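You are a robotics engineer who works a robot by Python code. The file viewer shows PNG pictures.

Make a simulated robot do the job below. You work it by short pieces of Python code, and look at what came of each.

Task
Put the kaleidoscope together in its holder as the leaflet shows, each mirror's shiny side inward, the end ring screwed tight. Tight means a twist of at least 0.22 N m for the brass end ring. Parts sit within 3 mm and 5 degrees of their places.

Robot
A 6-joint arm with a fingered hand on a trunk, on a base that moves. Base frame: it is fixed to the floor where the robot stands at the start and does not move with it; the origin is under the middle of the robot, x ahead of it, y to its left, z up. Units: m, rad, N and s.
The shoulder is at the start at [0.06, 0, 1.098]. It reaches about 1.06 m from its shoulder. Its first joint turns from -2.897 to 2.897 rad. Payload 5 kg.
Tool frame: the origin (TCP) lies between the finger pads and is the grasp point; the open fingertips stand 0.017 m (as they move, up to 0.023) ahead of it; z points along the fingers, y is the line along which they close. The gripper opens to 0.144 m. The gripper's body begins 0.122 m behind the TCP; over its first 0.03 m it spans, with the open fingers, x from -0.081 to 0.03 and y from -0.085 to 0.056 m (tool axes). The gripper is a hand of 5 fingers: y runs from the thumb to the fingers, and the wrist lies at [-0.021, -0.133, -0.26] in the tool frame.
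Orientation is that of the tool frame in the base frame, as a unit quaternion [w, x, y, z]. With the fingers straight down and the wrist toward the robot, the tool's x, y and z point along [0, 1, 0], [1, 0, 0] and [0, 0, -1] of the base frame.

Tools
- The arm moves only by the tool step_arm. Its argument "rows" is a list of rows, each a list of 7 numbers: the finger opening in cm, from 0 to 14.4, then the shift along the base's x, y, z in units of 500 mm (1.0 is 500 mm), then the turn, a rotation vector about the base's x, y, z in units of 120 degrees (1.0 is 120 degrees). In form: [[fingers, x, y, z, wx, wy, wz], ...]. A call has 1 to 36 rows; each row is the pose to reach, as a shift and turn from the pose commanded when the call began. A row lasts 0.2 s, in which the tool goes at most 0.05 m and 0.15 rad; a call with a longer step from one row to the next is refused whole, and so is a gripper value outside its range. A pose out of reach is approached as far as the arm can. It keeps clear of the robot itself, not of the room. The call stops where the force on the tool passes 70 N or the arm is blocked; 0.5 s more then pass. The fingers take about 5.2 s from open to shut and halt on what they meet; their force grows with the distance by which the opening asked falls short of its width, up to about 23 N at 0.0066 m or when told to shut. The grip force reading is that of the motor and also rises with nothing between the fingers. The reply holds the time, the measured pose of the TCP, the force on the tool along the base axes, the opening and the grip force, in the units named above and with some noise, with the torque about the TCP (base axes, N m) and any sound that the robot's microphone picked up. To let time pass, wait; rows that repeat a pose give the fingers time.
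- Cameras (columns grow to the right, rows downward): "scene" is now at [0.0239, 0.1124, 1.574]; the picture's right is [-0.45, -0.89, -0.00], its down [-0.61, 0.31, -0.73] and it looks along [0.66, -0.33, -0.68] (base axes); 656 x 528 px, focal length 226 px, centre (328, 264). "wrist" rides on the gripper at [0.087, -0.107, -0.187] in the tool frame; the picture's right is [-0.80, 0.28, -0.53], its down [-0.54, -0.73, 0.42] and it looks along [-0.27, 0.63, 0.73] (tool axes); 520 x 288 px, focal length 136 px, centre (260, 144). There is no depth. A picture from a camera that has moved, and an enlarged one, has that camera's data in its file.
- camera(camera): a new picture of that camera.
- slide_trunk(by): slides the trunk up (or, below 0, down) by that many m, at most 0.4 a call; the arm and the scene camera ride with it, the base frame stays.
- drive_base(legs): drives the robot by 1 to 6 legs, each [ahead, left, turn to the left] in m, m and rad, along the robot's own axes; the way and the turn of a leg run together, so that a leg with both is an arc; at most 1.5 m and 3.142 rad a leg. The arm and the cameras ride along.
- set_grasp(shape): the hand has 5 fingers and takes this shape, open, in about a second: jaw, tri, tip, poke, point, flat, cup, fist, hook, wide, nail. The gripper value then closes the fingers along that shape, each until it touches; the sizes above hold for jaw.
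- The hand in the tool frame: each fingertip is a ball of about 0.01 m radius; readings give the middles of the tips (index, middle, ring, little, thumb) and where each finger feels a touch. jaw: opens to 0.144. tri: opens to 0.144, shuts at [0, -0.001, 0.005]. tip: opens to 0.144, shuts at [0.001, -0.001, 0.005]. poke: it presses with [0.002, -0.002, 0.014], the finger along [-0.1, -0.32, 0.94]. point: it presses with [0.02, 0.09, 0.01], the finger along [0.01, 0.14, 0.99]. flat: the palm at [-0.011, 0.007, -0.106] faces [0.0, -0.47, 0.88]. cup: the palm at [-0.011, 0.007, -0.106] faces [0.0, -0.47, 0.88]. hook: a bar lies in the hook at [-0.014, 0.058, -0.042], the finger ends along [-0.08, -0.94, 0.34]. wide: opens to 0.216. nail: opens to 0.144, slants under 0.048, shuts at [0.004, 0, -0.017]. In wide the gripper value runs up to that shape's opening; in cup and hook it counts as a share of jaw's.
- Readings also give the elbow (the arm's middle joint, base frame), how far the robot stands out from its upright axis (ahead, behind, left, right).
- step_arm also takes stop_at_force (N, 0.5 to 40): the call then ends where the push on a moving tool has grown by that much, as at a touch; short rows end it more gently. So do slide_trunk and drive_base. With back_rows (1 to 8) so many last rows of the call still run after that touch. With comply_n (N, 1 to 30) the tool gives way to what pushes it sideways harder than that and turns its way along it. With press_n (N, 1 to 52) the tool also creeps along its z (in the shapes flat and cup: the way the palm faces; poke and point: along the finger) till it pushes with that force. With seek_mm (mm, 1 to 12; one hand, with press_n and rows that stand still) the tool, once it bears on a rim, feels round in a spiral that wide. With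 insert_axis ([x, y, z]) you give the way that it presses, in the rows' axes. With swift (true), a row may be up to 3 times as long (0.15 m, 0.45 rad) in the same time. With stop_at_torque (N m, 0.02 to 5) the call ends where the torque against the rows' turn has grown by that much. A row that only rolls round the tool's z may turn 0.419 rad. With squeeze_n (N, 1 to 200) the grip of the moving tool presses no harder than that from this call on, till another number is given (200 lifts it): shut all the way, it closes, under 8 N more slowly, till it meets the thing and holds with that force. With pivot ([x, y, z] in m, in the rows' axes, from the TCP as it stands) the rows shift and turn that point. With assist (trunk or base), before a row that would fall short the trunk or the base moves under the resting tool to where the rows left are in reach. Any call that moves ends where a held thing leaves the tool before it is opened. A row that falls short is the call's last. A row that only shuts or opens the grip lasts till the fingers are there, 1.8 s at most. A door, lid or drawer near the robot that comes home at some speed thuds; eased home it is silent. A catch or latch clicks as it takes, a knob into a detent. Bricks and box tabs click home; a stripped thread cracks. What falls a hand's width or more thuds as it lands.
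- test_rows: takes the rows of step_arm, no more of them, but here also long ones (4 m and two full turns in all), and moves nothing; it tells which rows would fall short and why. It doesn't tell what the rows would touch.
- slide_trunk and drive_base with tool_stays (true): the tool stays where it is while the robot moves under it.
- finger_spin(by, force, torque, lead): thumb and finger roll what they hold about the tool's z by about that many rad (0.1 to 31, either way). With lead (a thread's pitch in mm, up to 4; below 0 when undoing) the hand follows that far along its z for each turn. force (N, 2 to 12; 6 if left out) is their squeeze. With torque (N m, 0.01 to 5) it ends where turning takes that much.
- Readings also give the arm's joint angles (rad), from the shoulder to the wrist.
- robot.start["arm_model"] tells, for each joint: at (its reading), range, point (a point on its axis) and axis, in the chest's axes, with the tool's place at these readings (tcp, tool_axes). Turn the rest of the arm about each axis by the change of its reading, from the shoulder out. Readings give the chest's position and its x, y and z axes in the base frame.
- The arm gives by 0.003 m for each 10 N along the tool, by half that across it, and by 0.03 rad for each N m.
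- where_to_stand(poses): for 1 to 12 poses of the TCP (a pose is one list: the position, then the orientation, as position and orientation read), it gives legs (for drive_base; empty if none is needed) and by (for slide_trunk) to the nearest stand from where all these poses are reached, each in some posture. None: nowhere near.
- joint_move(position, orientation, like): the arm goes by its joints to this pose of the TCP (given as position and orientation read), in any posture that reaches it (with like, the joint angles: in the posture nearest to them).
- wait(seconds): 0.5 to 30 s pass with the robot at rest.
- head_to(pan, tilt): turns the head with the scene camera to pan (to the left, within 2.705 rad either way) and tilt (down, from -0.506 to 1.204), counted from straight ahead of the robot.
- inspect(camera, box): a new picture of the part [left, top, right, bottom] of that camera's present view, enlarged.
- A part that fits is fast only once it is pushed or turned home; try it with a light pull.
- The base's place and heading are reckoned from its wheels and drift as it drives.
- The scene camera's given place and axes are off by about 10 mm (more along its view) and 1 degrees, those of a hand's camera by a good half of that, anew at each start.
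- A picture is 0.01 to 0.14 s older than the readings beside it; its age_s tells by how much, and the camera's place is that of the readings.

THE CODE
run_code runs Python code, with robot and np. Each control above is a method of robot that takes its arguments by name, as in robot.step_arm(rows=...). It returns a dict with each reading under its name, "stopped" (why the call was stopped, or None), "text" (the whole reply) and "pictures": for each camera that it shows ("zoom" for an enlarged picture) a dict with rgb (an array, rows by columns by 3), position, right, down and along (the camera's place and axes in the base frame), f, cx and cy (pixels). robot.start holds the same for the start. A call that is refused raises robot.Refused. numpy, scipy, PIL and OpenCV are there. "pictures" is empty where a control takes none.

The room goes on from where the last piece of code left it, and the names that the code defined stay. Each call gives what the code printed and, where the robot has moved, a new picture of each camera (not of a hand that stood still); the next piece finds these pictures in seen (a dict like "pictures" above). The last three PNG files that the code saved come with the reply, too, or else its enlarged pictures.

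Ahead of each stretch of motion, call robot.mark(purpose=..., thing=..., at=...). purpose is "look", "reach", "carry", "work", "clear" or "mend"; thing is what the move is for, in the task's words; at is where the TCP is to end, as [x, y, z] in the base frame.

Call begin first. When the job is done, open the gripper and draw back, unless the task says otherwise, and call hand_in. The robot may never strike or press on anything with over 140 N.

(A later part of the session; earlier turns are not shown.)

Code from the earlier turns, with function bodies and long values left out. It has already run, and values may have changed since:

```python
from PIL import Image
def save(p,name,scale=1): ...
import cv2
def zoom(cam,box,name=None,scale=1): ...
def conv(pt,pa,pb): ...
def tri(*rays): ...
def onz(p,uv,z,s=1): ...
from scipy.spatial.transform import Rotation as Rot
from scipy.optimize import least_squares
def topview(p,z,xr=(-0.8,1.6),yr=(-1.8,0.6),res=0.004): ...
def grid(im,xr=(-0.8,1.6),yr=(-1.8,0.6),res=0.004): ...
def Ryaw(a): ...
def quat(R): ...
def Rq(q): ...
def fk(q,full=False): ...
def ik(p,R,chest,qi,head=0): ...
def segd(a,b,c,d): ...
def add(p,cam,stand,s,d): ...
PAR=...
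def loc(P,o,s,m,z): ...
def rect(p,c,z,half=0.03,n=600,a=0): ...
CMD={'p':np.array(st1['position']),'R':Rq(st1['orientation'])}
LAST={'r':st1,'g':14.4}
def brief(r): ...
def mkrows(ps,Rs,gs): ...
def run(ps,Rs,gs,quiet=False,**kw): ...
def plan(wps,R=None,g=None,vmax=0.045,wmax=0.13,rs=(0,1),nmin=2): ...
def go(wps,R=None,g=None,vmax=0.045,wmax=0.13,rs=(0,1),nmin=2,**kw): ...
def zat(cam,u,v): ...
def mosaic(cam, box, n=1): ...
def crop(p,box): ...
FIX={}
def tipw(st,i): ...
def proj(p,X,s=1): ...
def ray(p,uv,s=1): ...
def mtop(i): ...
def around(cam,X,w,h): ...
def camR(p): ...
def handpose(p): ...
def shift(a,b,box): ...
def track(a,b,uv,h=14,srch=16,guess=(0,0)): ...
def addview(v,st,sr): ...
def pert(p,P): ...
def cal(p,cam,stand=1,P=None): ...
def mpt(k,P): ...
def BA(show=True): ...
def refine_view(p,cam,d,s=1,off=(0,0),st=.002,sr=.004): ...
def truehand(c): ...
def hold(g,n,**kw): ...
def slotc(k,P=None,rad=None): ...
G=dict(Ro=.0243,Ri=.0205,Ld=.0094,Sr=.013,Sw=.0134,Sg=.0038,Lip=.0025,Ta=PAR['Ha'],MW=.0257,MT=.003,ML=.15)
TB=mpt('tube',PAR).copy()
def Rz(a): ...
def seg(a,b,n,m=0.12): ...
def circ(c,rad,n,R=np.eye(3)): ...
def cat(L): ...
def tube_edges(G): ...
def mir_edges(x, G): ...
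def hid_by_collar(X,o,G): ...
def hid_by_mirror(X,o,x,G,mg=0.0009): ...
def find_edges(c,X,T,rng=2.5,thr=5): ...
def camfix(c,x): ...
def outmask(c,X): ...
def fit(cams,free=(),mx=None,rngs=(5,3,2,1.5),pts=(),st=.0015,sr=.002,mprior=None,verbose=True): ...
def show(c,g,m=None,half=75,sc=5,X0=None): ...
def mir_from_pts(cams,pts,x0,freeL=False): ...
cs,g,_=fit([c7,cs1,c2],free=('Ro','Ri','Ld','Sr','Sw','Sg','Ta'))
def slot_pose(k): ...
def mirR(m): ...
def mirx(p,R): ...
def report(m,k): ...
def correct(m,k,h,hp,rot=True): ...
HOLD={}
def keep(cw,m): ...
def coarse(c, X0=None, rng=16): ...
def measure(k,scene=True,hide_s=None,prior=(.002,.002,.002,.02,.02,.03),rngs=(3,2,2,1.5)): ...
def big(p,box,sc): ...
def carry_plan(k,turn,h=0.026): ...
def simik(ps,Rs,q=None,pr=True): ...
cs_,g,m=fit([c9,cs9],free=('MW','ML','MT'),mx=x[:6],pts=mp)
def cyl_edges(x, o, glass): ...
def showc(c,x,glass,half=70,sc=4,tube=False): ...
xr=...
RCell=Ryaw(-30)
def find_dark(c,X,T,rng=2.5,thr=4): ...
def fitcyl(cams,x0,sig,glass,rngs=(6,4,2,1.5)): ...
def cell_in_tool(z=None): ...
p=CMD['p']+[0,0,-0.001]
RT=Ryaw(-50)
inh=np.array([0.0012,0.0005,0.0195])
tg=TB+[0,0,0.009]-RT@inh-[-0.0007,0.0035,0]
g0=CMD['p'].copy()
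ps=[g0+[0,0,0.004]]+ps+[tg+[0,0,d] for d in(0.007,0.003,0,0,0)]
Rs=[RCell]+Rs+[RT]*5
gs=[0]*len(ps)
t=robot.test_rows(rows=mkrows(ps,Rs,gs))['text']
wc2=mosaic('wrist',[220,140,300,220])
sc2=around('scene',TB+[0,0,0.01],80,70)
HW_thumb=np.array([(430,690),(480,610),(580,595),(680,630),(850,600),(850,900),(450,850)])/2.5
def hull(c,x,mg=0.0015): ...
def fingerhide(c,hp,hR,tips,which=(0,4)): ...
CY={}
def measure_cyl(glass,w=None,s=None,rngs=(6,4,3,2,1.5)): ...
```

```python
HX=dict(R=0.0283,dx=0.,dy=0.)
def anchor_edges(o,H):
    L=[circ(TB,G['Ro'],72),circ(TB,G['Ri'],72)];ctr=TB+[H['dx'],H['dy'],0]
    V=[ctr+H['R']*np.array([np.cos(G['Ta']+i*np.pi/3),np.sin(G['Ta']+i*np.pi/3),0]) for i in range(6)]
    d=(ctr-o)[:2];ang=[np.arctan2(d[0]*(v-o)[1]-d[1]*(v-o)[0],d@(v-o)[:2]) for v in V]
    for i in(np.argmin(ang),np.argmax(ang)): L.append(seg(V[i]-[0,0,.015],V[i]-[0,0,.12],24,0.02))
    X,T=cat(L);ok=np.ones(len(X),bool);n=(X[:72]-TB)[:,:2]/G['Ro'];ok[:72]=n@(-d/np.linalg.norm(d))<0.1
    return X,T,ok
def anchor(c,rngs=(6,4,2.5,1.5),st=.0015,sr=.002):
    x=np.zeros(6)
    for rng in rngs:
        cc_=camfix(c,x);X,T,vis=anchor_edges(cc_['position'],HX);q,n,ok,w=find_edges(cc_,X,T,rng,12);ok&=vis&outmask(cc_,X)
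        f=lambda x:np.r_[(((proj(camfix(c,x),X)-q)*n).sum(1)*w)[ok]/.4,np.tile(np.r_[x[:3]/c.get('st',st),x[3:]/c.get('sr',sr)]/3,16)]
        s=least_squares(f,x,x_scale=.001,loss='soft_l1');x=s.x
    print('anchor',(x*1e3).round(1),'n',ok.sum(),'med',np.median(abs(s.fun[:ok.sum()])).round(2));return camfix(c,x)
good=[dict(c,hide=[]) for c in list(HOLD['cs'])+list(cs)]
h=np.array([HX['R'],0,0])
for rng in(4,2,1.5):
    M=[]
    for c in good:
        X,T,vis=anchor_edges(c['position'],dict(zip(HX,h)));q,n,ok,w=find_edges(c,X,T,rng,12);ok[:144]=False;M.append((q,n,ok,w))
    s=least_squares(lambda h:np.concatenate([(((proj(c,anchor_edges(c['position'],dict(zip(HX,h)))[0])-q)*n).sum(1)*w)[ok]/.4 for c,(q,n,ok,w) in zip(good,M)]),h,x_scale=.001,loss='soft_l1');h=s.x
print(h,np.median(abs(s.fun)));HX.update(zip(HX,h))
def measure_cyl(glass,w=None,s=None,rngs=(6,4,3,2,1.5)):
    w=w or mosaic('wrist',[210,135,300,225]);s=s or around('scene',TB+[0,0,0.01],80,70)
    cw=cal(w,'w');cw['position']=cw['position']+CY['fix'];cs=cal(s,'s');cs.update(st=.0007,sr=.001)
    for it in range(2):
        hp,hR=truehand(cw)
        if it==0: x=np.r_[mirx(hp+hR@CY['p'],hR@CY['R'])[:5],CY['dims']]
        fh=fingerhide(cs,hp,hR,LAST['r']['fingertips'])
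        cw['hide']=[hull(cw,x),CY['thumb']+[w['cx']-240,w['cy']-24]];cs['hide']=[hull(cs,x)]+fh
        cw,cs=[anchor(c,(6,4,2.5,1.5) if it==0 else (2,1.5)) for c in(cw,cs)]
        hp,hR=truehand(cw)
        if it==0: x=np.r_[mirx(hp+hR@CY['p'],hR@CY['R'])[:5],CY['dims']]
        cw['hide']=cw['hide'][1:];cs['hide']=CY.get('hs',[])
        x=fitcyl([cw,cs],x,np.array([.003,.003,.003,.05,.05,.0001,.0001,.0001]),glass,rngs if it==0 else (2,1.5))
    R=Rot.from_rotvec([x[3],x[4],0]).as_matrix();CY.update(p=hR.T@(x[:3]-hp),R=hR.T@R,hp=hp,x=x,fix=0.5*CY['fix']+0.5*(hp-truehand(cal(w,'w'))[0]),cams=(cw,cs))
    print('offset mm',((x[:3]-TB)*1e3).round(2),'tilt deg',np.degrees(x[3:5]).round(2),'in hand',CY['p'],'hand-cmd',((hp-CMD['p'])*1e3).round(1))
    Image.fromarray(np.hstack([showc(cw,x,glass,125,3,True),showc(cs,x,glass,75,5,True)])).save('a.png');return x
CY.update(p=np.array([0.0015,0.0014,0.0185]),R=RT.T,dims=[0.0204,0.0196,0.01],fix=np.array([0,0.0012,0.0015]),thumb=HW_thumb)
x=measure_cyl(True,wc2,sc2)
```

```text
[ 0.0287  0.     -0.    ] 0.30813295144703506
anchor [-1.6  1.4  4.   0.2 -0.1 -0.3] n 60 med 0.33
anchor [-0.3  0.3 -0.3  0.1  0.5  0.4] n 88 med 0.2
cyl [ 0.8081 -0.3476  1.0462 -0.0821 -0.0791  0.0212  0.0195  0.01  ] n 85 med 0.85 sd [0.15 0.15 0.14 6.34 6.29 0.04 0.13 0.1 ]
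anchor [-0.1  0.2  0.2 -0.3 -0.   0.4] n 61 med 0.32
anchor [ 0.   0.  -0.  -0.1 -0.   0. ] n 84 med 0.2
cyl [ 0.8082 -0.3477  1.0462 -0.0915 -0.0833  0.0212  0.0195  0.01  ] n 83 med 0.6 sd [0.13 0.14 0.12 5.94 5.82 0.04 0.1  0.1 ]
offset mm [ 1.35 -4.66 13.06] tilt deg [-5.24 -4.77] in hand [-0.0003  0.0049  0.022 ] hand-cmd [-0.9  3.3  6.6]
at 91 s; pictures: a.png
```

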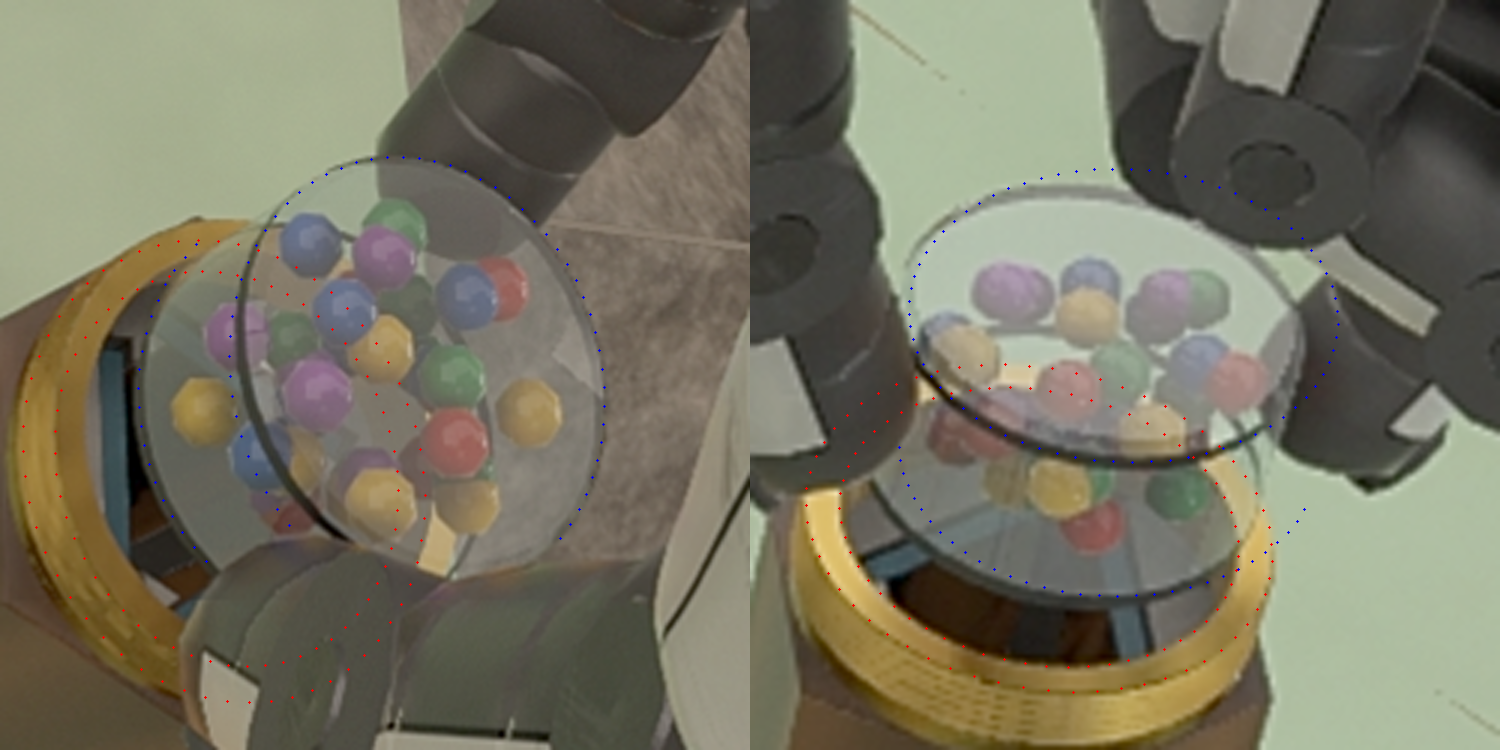

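```python
def hexv(i,z): return np.array([TB[0]+HX['R']*np.cos(G['Ta']+i*np.pi/3),TB[1]+HX['R']*np.sin(G['Ta']+i*np.pi/3),z])
c=cal(wc2,'w');c['position']=c['position']+[0,0.0012,0.0015]
for i in range(6):
    FIX['Vt%d'%i]=hexv(i,TB[2]-G['Ld']);FIX['Vb%d'%i]=hexv(i,PAR['zt']+PAR['Hh'])
    print(i,proj(c,FIX['Vt%d'%i],2.5),proj(c,FIX['Vb%d'%i],2.5),proj(cs_[0],FIX['Vt%d'%i],2.5),proj(cs_[0],FIX['Vb%d'%i],2.5))
print(proj(c,mpt('H--t',PAR),2.5),proj(c,mpt('SA+',PAR),2.5))
hp,hR=truehand(c);print(hp-CMD['p'])
xx=np.r_[mirx(hp+hR@np.array([0.0015,0.0014,0.0185]),hR@RT.T)[:5],CY['dims']]
Image.fromarray(np.hstack([showc(c,xx,True,125,3,True),showc(cal(sc2,'s'),xx,True,75,5,True)])).save('a.png')
```

```text
0 [442.4638 360.0149] [123.1839 563.6584] [355.6925 526.8375] [152.4376 664.5397]
1 [274.8374 450.3989] [-20.789 643.076] [228.6488 639.4376] [ 39.5417 762.4768]
2 [279.4513 686.16  ] [-28.854  825.2807] [256.4964 822.1883] [ 56.9606 912.5563]
3 [468.5566 809.8465] [118.3374 914.8305] [417.7388 874.1318] [192.197  952.3318]
4 [626.0812 691.555 ] [257.2054 819.184 ] [533.9084 747.6982] [297.9265 845.2391]
5 [606.2169 477.2575] [254.7596 650.0823] [500.3841 582.5232] [275.9856 707.1683]
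[367.7657 998.6301] [365.6981 460.9399]
[0.0007 0.0018 0.0024]
at 91 s; pictures: a.png
```

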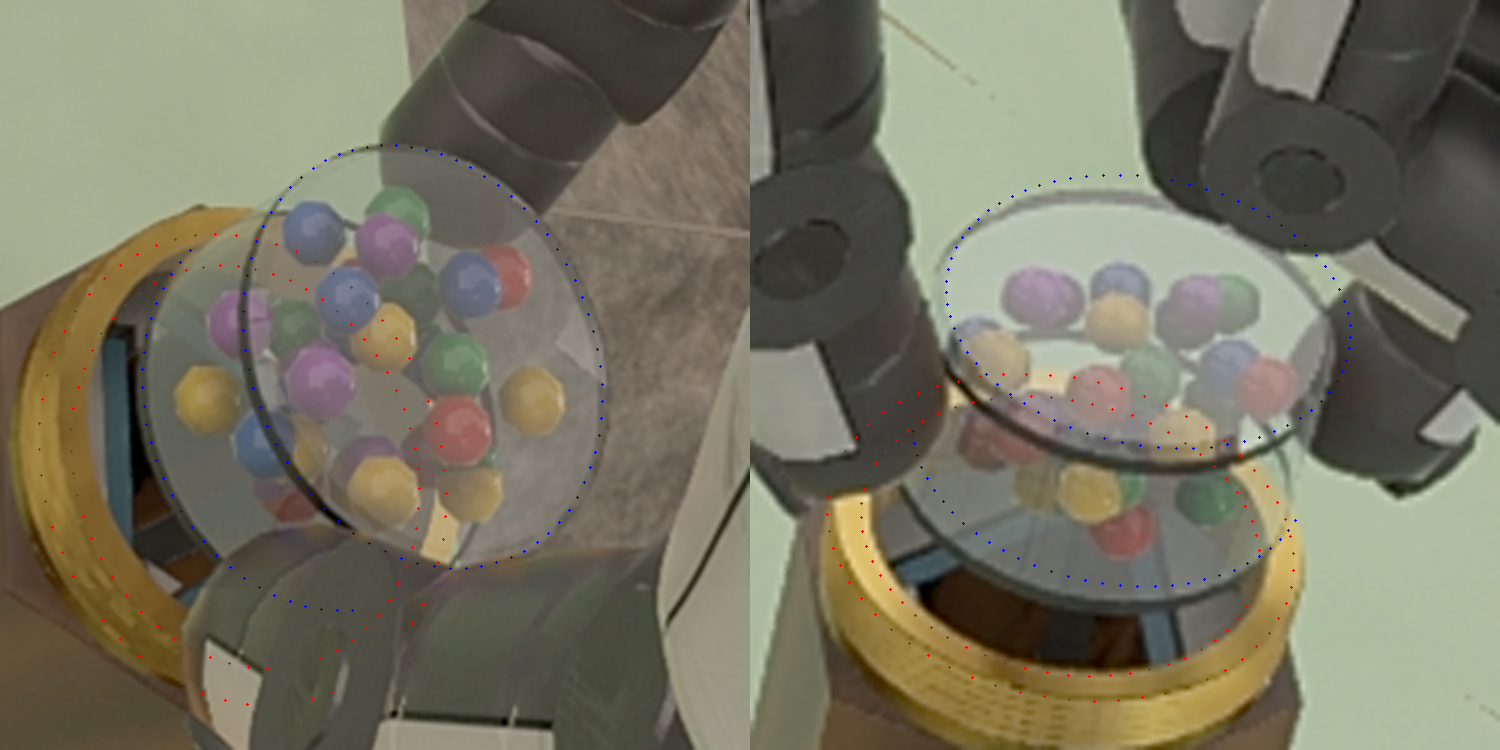

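```python
c=refine_view(wc2,'w',{'H--t':(376,991),'Vb3':(131,901),'Vt2':(297,662),'Vt1':(291,427),'Vt0':(456,340),'SA+':(379,441)},2.5,st=.003,sr=.0005)
fx=truehand(c)[0]-truehand(cal(wc2,'w'))[0];print(fx)
CY.update(p=np.array([0.0015,0.0014,0.0185]),R=RT.T,fix=fx)
x=measure_cyl(True,wc2,sc2,rngs=(4,3,2,1.5))
```

```text
view fix [-0.0015  0.0022 -0.0024 -0.0002 -0.0003  0.0002] rms 0.9188359935591235
[-0.0014  0.0021 -0.0024]
anchor [-0.5  0.3  1.1  0.9 -1.2 -0.7] n 73 med 0.2
anchor [-0.3  0.3 -0.3  0.1  0.5  0.4] n 85 med 0.22
cyl [ 0.8067 -0.3439  1.0427 -0.0026  0.0179  0.0205  0.0196  0.01  ] n 117 med 0.09 sd [0.07 0.07 0.08 3.18 3.02 0.03 0.08 0.1 ]
anchor [-0.  -0.1  0.1  0.6 -0.2 -0.4] n 74 med 0.21
anchor [ 0.   0.  -0.  -0.1 -0.   0. ] n 86 med 0.21
cyl [ 0.8067 -0.3439  1.0427 -0.003   0.0176  0.0205  0.0196  0.01  ] n 117 med 0.1 sd [0.07 0.07 0.08 3.13 2.98 0.03 0.08 0.1 ]
offset mm [-0.12 -0.89  9.58] tilt deg [-0.17  1.01] in hand [0.0011 0.0011 0.0183] hand-cmd [-1.1  3.2 -0.6]
at 91 s; pictures: a.png
```

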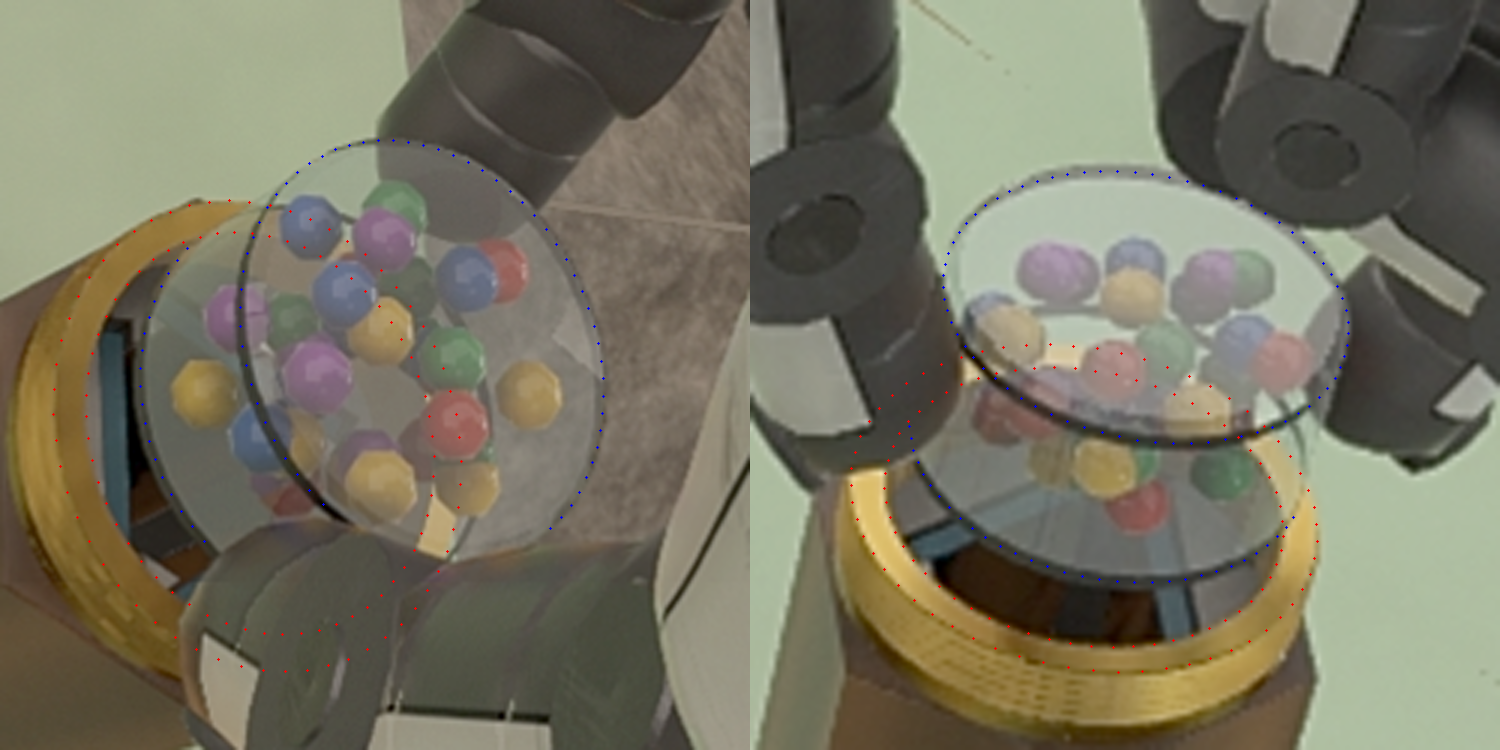

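```python
def correct_cyl(h,rot=True):
    x=CY['x'];hp=CY['hp'];dR=Rot.from_rotvec([-x[3],-x[4],0]).as_matrix() if rot else np.eye(3)
    return CMD['p']+TB+[0,0,h]+dR@(hp-x[:3])-hp,dR@CMD['R']
p1,R1=correct_cyl(0.002)
ps,Rs,gs=plan([p1],R1,0,vmax=0.003)
r=run(ps+[p1]*2,Rs+[R1]*2,gs+[0]*2)
x=measure_cyl(True,rngs=(4,3,2,1.5))
```

```text
t 92.0 stop None p [0.8054, -0.3456, 1.0558] F [-0.1, -0.1, -0.5] T [-0.01, -0.01, 0.02] gap 0.035 gf 8.2
orientation: [0.003, 0.94, 0.34, 0.007]
mean force: [0.25, -0.38, -0.13]
fingertips: [[0.0001, 0.0271, 0.0053], [-0.0139, -0.0038, -0.0825], [-0.0343, -0.0065, -0.0929], [-0.052, -0.0085, -0.1007], [0.0, -0.0291, 0.0034]]
touch: [[0.0005, 0.0196, 0.0063], -, -, -, [0.0005, -0.0202, 0.0039]]
joint angles: [-0.675, 0.291, 0.0, 1.646, -1.159, 1.684, 1.468]
joints allow a turn about the tool's z of: [2.443, -1.396]
chest position: [0.3168, -0.6974, 1.0984]
anchor [ 1.2 -0.   1.   0.8 -2.8 -0.4] n 66 med 0.25
anchor [-0.2  0.3 -0.1  0.3  0.3  0.4] n 48 med 0.22
cyl [ 0.8068 -0.3438  1.0354 -0.0079 -0.0058  0.0205  0.0201  0.01  ] n 130 med 0.55 sd [0.09 0.08 0.12 3.57 3.73 0.03 0.13 0.1 ]
anchor [ 0.  -0.1  0.1  0.6 -0.3 -0.6] n 64 med 0.25
anchor [-0.1  0.  -0.2 -0.1  0.3 -0. ] n 50 med 0.21
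cyl [ 0.8067 -0.3441  1.035  -0.0095 -0.0073  0.0205  0.0202  0.01  ] n 128 med 0.43 sd [0.09 0.08 0.1  3.4  3.52 0.03 0.1  0.1 ]
offset mm [-0.16 -1.    1.85] tilt deg [-0.55 -0.42] in hand [0.0011 0.0013 0.0189] hand-cmd [-1.4  2.4 -0.2]
at 92 s; pictures: scene, wrist, a.png
```

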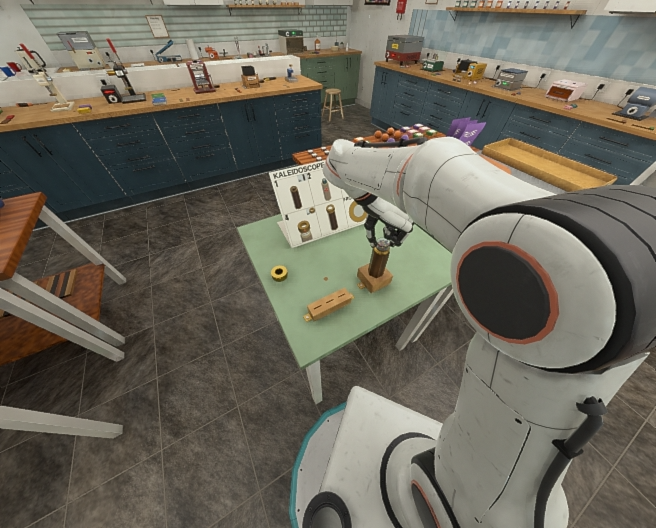

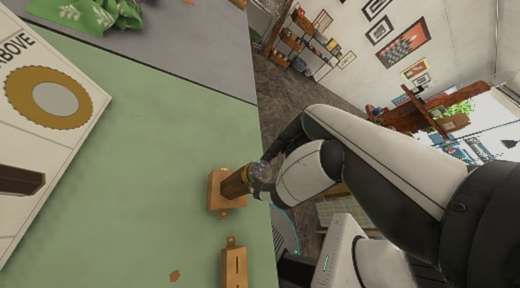

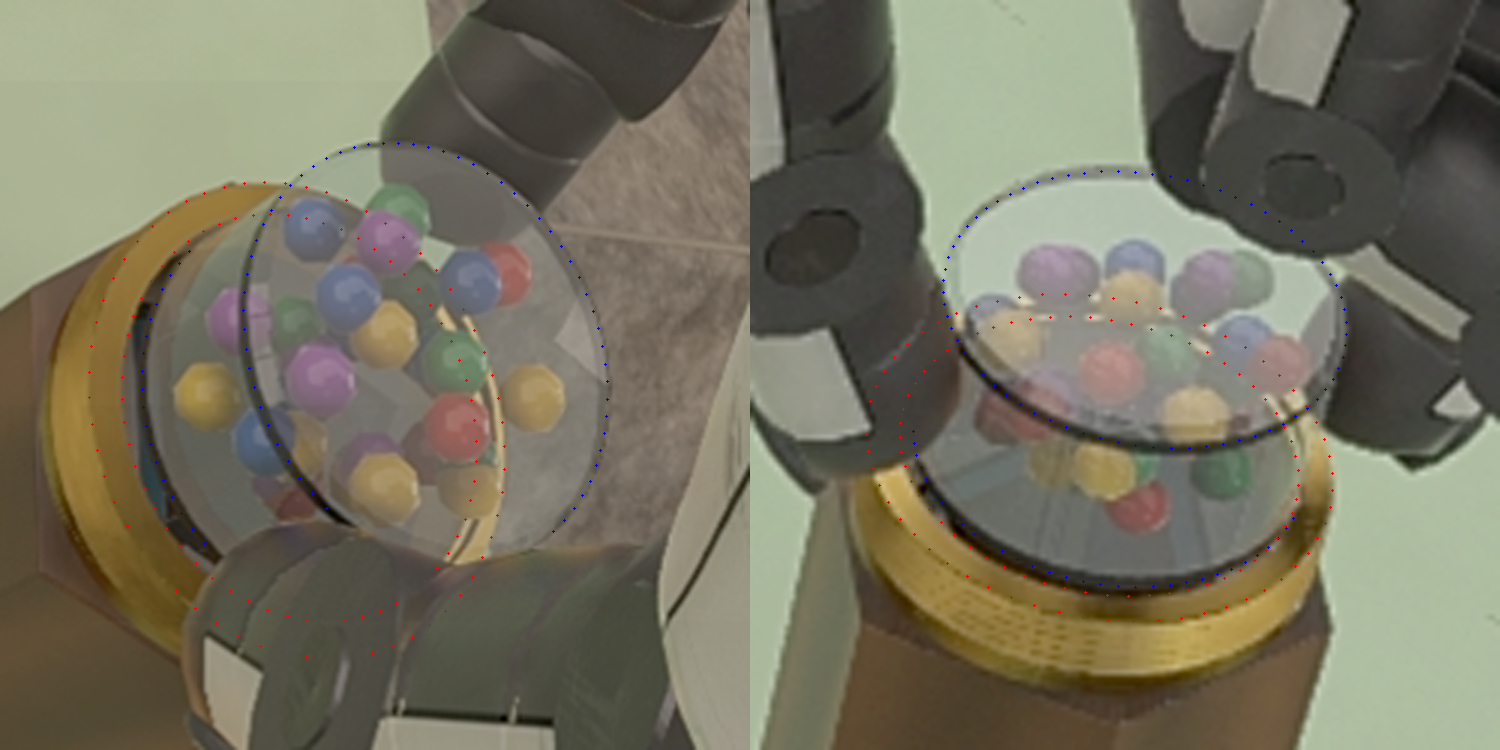

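```python
p1,R1=correct_cyl(0.0,rot=False);p1[1]-=0.0001
ps=[p1+[0,0,d] for d in(0.0017,0.0015,0.001,0.0002,-0.001,-0.0025,-0.004)]
r=run(ps,[R1]*len(ps),[0]*len(ps),stop_at_force=2.0)
x=measure_cyl(True,rngs=(4,3,2,1.5))
```

```text
t 93.7 stop None p [0.8054, -0.3446, 1.0497] F [-1.1, 0.1, -0.2] T [-0.02, 0.03, 0.0] gap 0.035 gf 7.4
orientation: [0.003, 0.941, 0.34, 0.006]
fingertips: [[0.0001, 0.0271, 0.0053], [-0.0139, -0.0038, -0.0825], [-0.0343, -0.0065, -0.0929], [-0.052, -0.0085, -0.1007], [0.0, -0.0291, 0.0034]]
touch: [[-0.0005, 0.0201, 0.0056], -, -, -, [0.0008, -0.0196, 0.0039]]
joint angles: [-0.675, 0.3, 0.0, 1.649, -1.154, 1.67, 1.48]
joints allow a turn about the tool's z of: [2.443, -1.396]
chest position: [0.3168, -0.6974, 1.0984]
anchor [-0.3  0.2 -0.1  0.3 -1.6 -0.2] n 47 med 0.15
anchor [-0.2  0.3 -0.   0.4  0.2  0.4] n 47 med 0.15
cyl [ 0.8076 -0.3426  1.0282 -0.0035  0.013   0.0205  0.0215  0.01  ] n 105 med 0.39 sd [0.13 0.1  0.13 3.73 4.58 0.03 0.14 0.1 ]
anchor [-0.   0.  -0.4  0.  -0.2 -0.1] n 46 med 0.1
anchor [-0.  -0.  -0.   0.   0.1 -0. ] n 47 med 0.15
cyl [ 0.8076 -0.3425  1.028   0.0001  0.0149  0.0204  0.0216  0.01  ] n 104 med 0.42 sd [0.12 0.09 0.1  3.76 4.47 0.03 0.1  0.1 ]
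offset mm [ 0.76  0.58 -5.18] tilt deg [0.01 0.85] in hand [0.0014 0.0009 0.0192] hand-cmd [-0.6  2.5 -1.1]
at 94 s; pictures: scene, wrist, a.png
```

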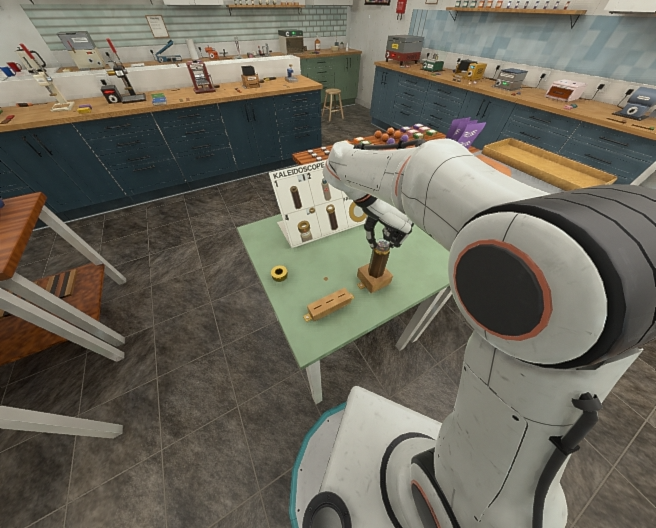

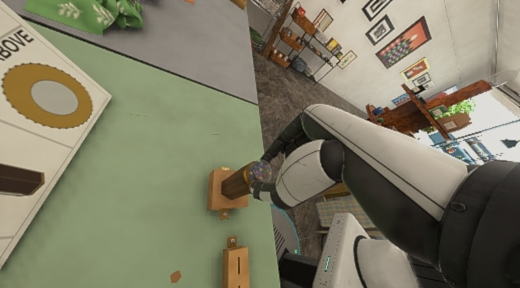

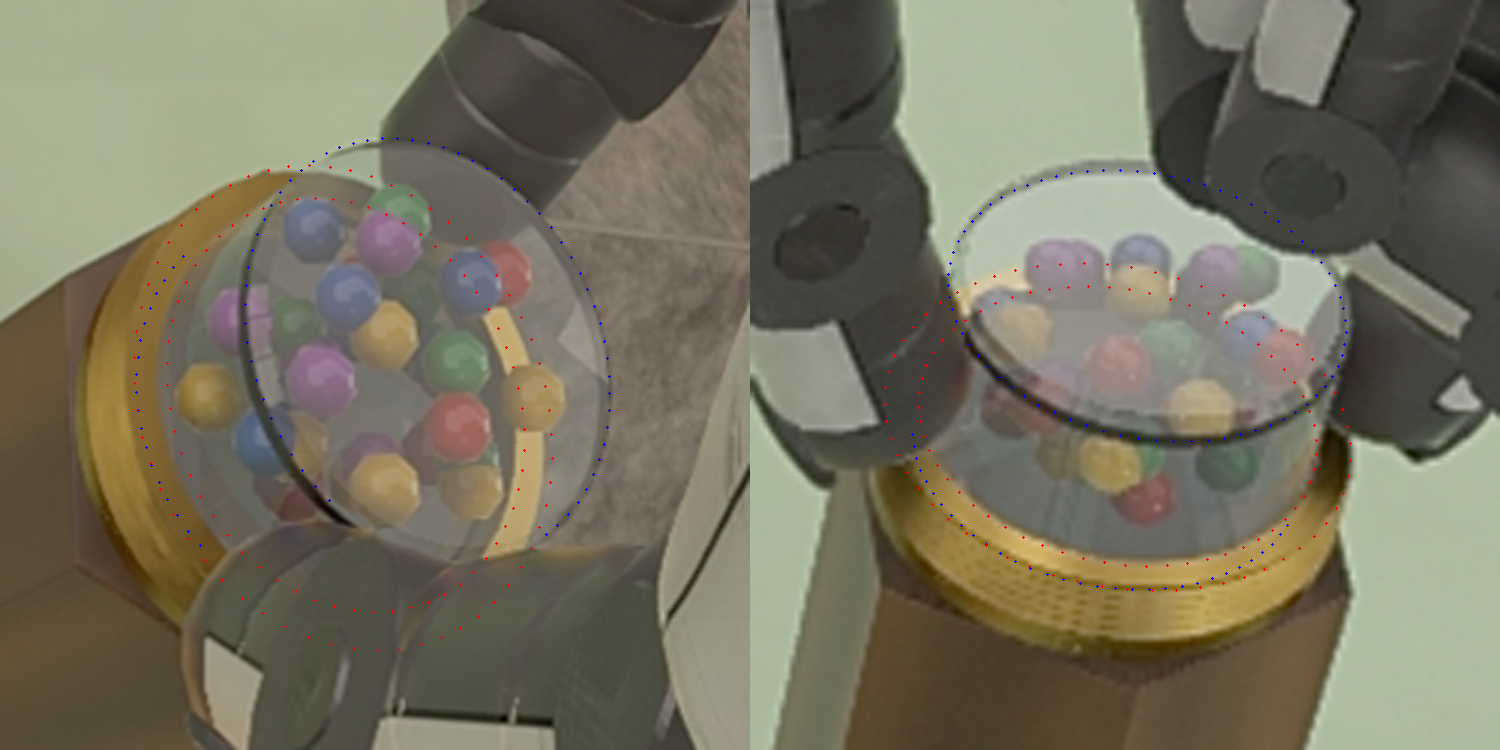

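```python
p=CMD['p'].copy();R=CMD['R']
r=run([p+[0,0,-d] for d in(0.001,0.002,0.003)],[R]*3,[0]*3,stop_at_force=1.8)
robot.mark(purpose='clear',thing='bead cell',at=[float(v) for v in CMD['p']])
r=hold(5.4,1)
w=mosaic('wrist',[220,140,300,220]);save(w,'a.png',2)
s=around('scene',TB+[0,0,0.01],80,70);save(s,'b.png',2)
```

```text
t 95.0 stop stopped in row 3: the force on the tool changed by as much as was asked; the commanded pose now lies on the row's line, as far along as the tool got p [0.8054, -0.3454, 1.0476] F [0.6, -0.8, 0.5] T [-0.05, -0.03, 0.02] gap 0.035 gf 8.4
orientation: [0.003, 0.941, 0.34, 0.007]
fingertips: [[0.0001, 0.0271, 0.0053], [-0.0139, -0.0038, -0.0825], [-0.0358, -0.006, -0.0928], [-0.052, -0.0085, -0.1007], [0.0, -0.0291, 0.0034]]
touch: [[-0.0001, 0.0207, 0.0069], -, -, -, [-0.0002, -0.0193, 0.0035]]
joint angles: [-0.677, 0.302, 0.0, 1.649, -1.155, 1.67, 1.484]
joints allow a turn about the tool's z of: [2.443, -1.396]
chest position: [0.3168, -0.6975, 1.0984]
stopped in row 3: the force on the tool changed by as much as was asked; the commanded pose now lies on the row's line, as far along as the tool got
t 96.7 stop None p [0.8053, -0.3453, 1.0473] F [1.2, -0.4, -0.8] T [-0.03, 0.0, 0.01] gap 0.0522 gf 0.1
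orientation: [0.003, 0.94, 0.34, 0.006]
mean force: [0.12, -0.15, 0.47]
fingertips: [[0.0002, 0.0384, 0.0066], [-0.012, -0.0055, -0.0686], [-0.0348, -0.0098, -0.0799], [-0.0507, -0.0121, -0.0882], [-0.0007, -0.0378, 0.0036]]
joint angles: [-0.677, 0.302, 0.0, 1.651, -1.154, 1.669, 1.484]
joints allow a turn about the tool's z of: [2.443, -1.396]
chest position: [0.3168, -0.6974, 1.0984]
at 97 s; pictures: scene, wrist, a.png, b.png
```

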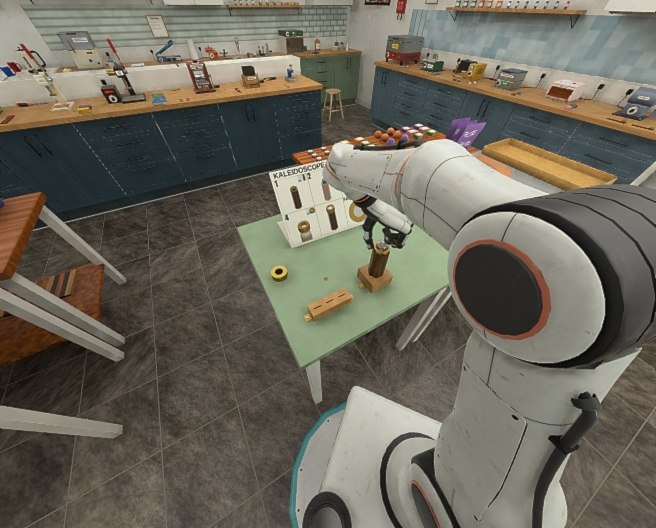

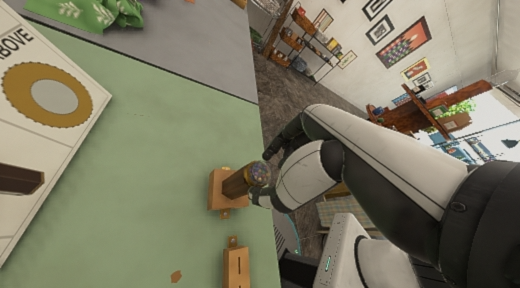

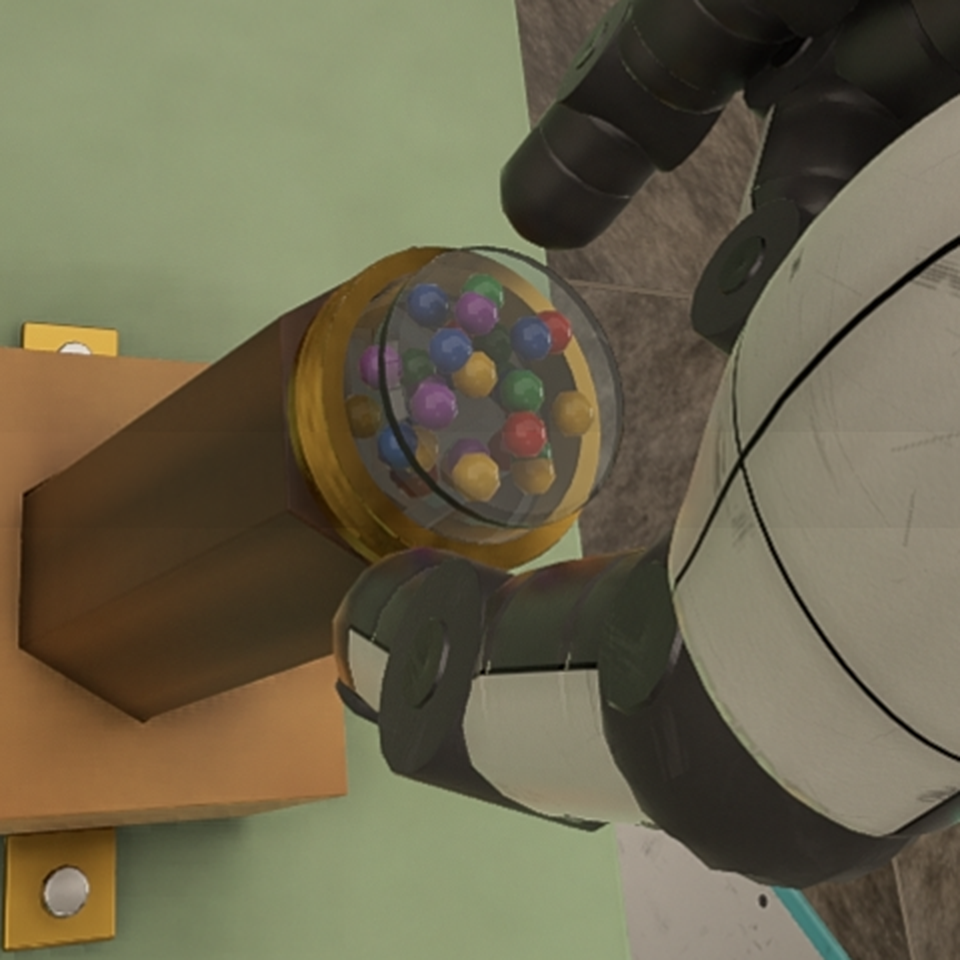

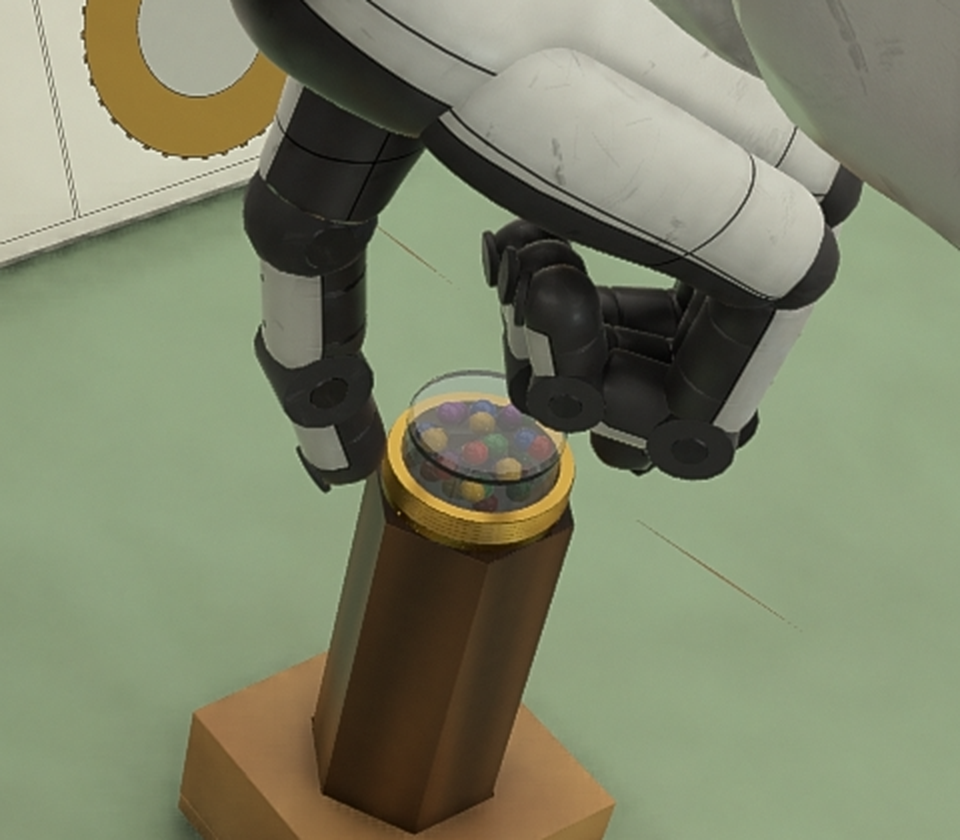

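```python
cw=refine_view(w,'w',{'H--t':(346,794),'Vb3':(146,721),'Vb2':(20,647),'Vb1':(24,493),'Vt2':(290,511),'Vt1':(283,316)},2,st=.003,sr=.001)
cs_c=refine_view(s,'s',{'H-+t':(194,712),'H+-t':(616,803),'Vt4':(489,562)},2,st=.0007,sr=.001)
def fit_top(cams,x0,rad,fe,rngs=(6,4,2,1.5),rad2=None):
    x=np.array(x0,float);mk=lambda x:cat([circ(x[:3],q,72,Rot.from_rotvec([x[3],x[4],0]).as_matrix()) for q in ([rad] if rad2 is None else [rad,rad2])])
    for rng in rngs:
        X,T=mk(x);M=[fe(c,X,T,rng)+(outmask(c,X),) for c in cams]
        so=least_squares(lambda x:np.concatenate([(((proj(c,mk(x)[0])-q)*n).sum(1)*w)[ok&v]/.4 for c,(q,n,ok,w,v) in zip(cams,M)]),x,x_scale=.001,loss='soft_l1');x=so.x
    print('top rel. collar mm',((x[:3]-TB)*1e3).round(2),'tilt',np.degrees(x[3:]).round(2),'n',len(so.fun),'med',np.median(abs(so.fun)).round(2));return x
t0,_=tri(ray(cw,(502,387),2),ray(cs_c,(488,426),2))
xt=fit_top([cw,cs_c],np.r_[t0,0,0],0.0204,find_dark)
RR=Ryaw(-5);ring=xr[:3].copy();gp=ring+[0,0,0.0259-0.005]-[-0.0003,0.003,0]
pl=plan([CMD['p']+[-0.004,0.006,0.03],CMD['p']+[-0.07,0.11,0.035],gp+[0.02,-0.03,0.125],gp+[0,0,0.042]],RR,7.8,vmax=0.04,rs=(0.08,0.9))
pl=[x+x[-1:]*2 for x in pl]
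t=robot.test_rows(rows=mkrows(*pl))['text'];print(t);simik(pl[0],pl[1],pr=False)
if 'every row is in reach' in t and abs(xt[2]-TB[2]-0.0093)<0.0012:
    robot.mark(purpose='reach',thing='brass end ring',at=[float(v) for v in gp])
    r=run(*pl)
    wr1=mosaic('wrist',[205,135,305,225]);save(wr1,'a.png',2)
```

```text
view fix [-0.0004  0.0015 -0.0034 -0.0003  0.0006  0.0005] rms 0.8467633225846422
view fix [-0.0002  0.0002 -0.0005  0.      0.0001  0.0001] rms 0.6316245871410205
top rel. collar mm [ 0.04  0.47 10.4 ] tilt [0.15 0.37] n 107 med 0.57
every row is in reach
fingertips at the last pose, as now bent (base frame): [[0.651, -0.053, 0.915], [0.606, -0.062, 0.989], [0.6, -0.085, 1.001], [0.597, -0.101, 1.009], [0.575, -0.048, 0.917]]
min j5 1.32 max step 0.07
t 100.6 stop None p [0.612, -0.051, 0.9219] F [0.5, -1.8, -0.2] T [0.05, 0.01, 0.04] gap 0.0777 gf 0.0
orientation: [-0.002, 0.736, 0.677, 0.0]
mean force: [-0.16, 0.06, -0.34]
fingertips: [[0.0008, 0.0493, 0.0059], [-0.0119, -0.0044, -0.0673], [-0.0348, -0.0107, -0.0792], [-0.0512, -0.012, -0.0868], [-0.0004, -0.051, 0.0032]]
joint angles: [-1.161, 0.675, 0.0, 1.405, -1.098, 1.321, 1.47]
joints allow a turn about the tool's z of: [1.047, -1.047]
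chest position: [0.3144, -0.6978, 1.0973]
at 101 s; pictures: scene, wrist, a.png
```

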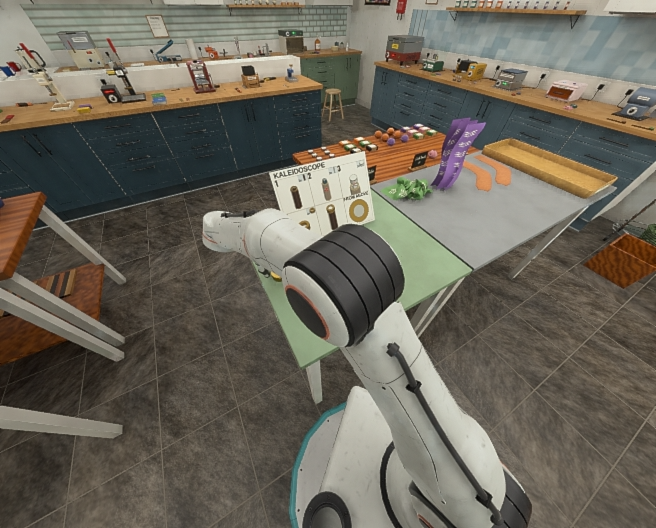

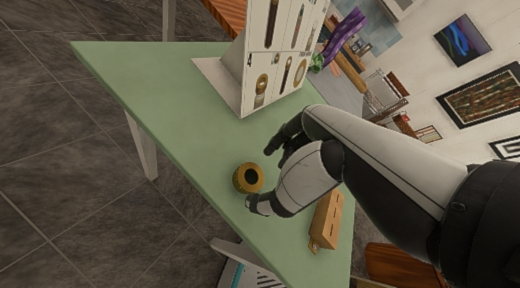

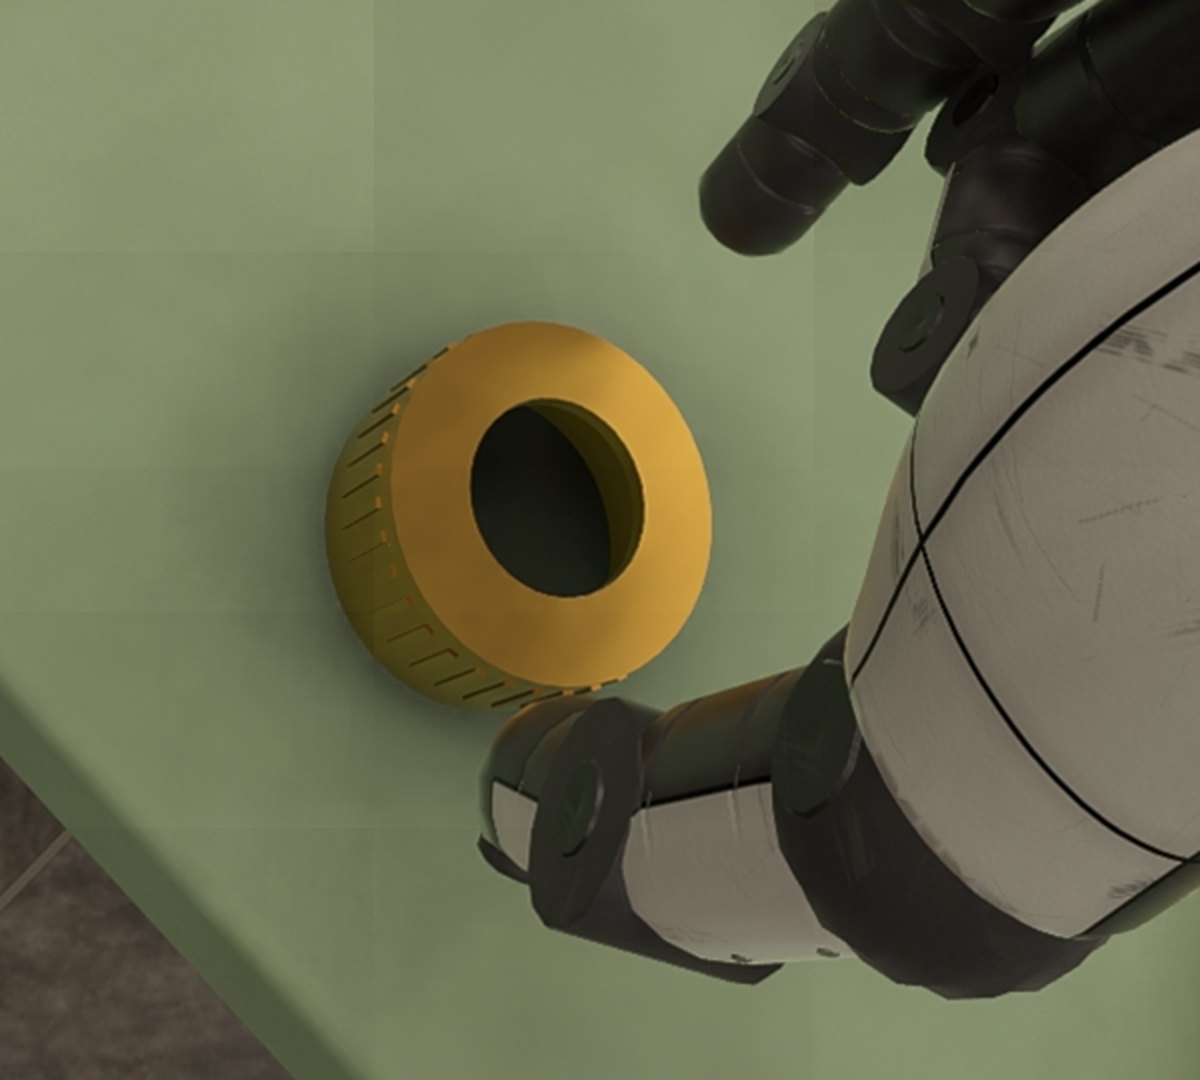

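```python
c=cal(wr1,'w');x0=xr.copy();x0[:2]=onz(c,(559,496),xr[2]+xr[6],2)[:2]
sgm=np.array([.003,.003,.0005,1e-4,1e-4,.001,.001,.001])
x=fitcyl([c],x0,sgm,False)
hp,hR=truehand(c);t=hR.T@(x[:3]+[0,0,x[6]]-hp);print('ring top in tool',t,'hand-cmd',hp-CMD['p'])
assert abs(t[0])<0.006 and abs(t[1])<0.006 and abs(x[5]-0.029)<0.0006
gp=CMD['p']+RR@(t-[0.0003,0.0,-0.005])
ps,Rs,gs=plan([gp],RR,7.0,vmax=0.011)
r=run(ps+ps[-1:],Rs+Rs[-1:],gs+gs[-1:])
w=mosaic('wrist',[220,135,300,215]);c=cal(w,'w');x=fitcyl([c],x,sgm,False,(8,6,4,2,1.5));hp,hR=truehand(c);t=hR.T@(x[:3]+[0,0,x[6]]-hp);print('ring top in tool',t)
Image.fromarray(showc(c,x,False,170,3)).save('a.png')
```

```text
cyl [ 0.6133 -0.0507  0.8583 -0.     -0.      0.0291  0.0259  0.0159] n 152 med 0.21 sd [0.21 0.2  0.5  0.1  0.1  0.06 0.12 0.04]
ring top in tool [0.0019 0.0012 0.0375] hand-cmd [-0.0006 -0.0007  0.0005]
t 102.1 stop None p [0.6137, -0.049, 0.8786] F [-0.5, -0.7, 0.1] T [0.01, 0.0, -0.03] gap 0.0691 gf 0.1
orientation: [-0.002, 0.736, 0.677, 0.0]
fingertips: [[0.0004, 0.0447, 0.0062], [-0.0119, -0.0055, -0.0667], [-0.0348, -0.0104, -0.0776], [-0.0526, -0.0121, -0.0877], [0.0002, -0.0456, 0.0039]]
joint angles: [-1.159, 0.738, 0.0, 1.412, -1.1, 1.255, 1.545]
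joints allow a turn about the tool's z of: [1.047, -1.047]
chest position: [0.3144, -0.6977, 1.0973]
cyl [ 0.6143 -0.049   0.8583 -0.     -0.      0.0292  0.026   0.016 ] n 139 med 0.25 sd [0.26 0.25 0.49 0.1  0.1  0.08 0.13 0.05]
ring top in tool [-0.0005  0.0004 -0.0052]
at 102 s; pictures: scene, wrist, a.png
```

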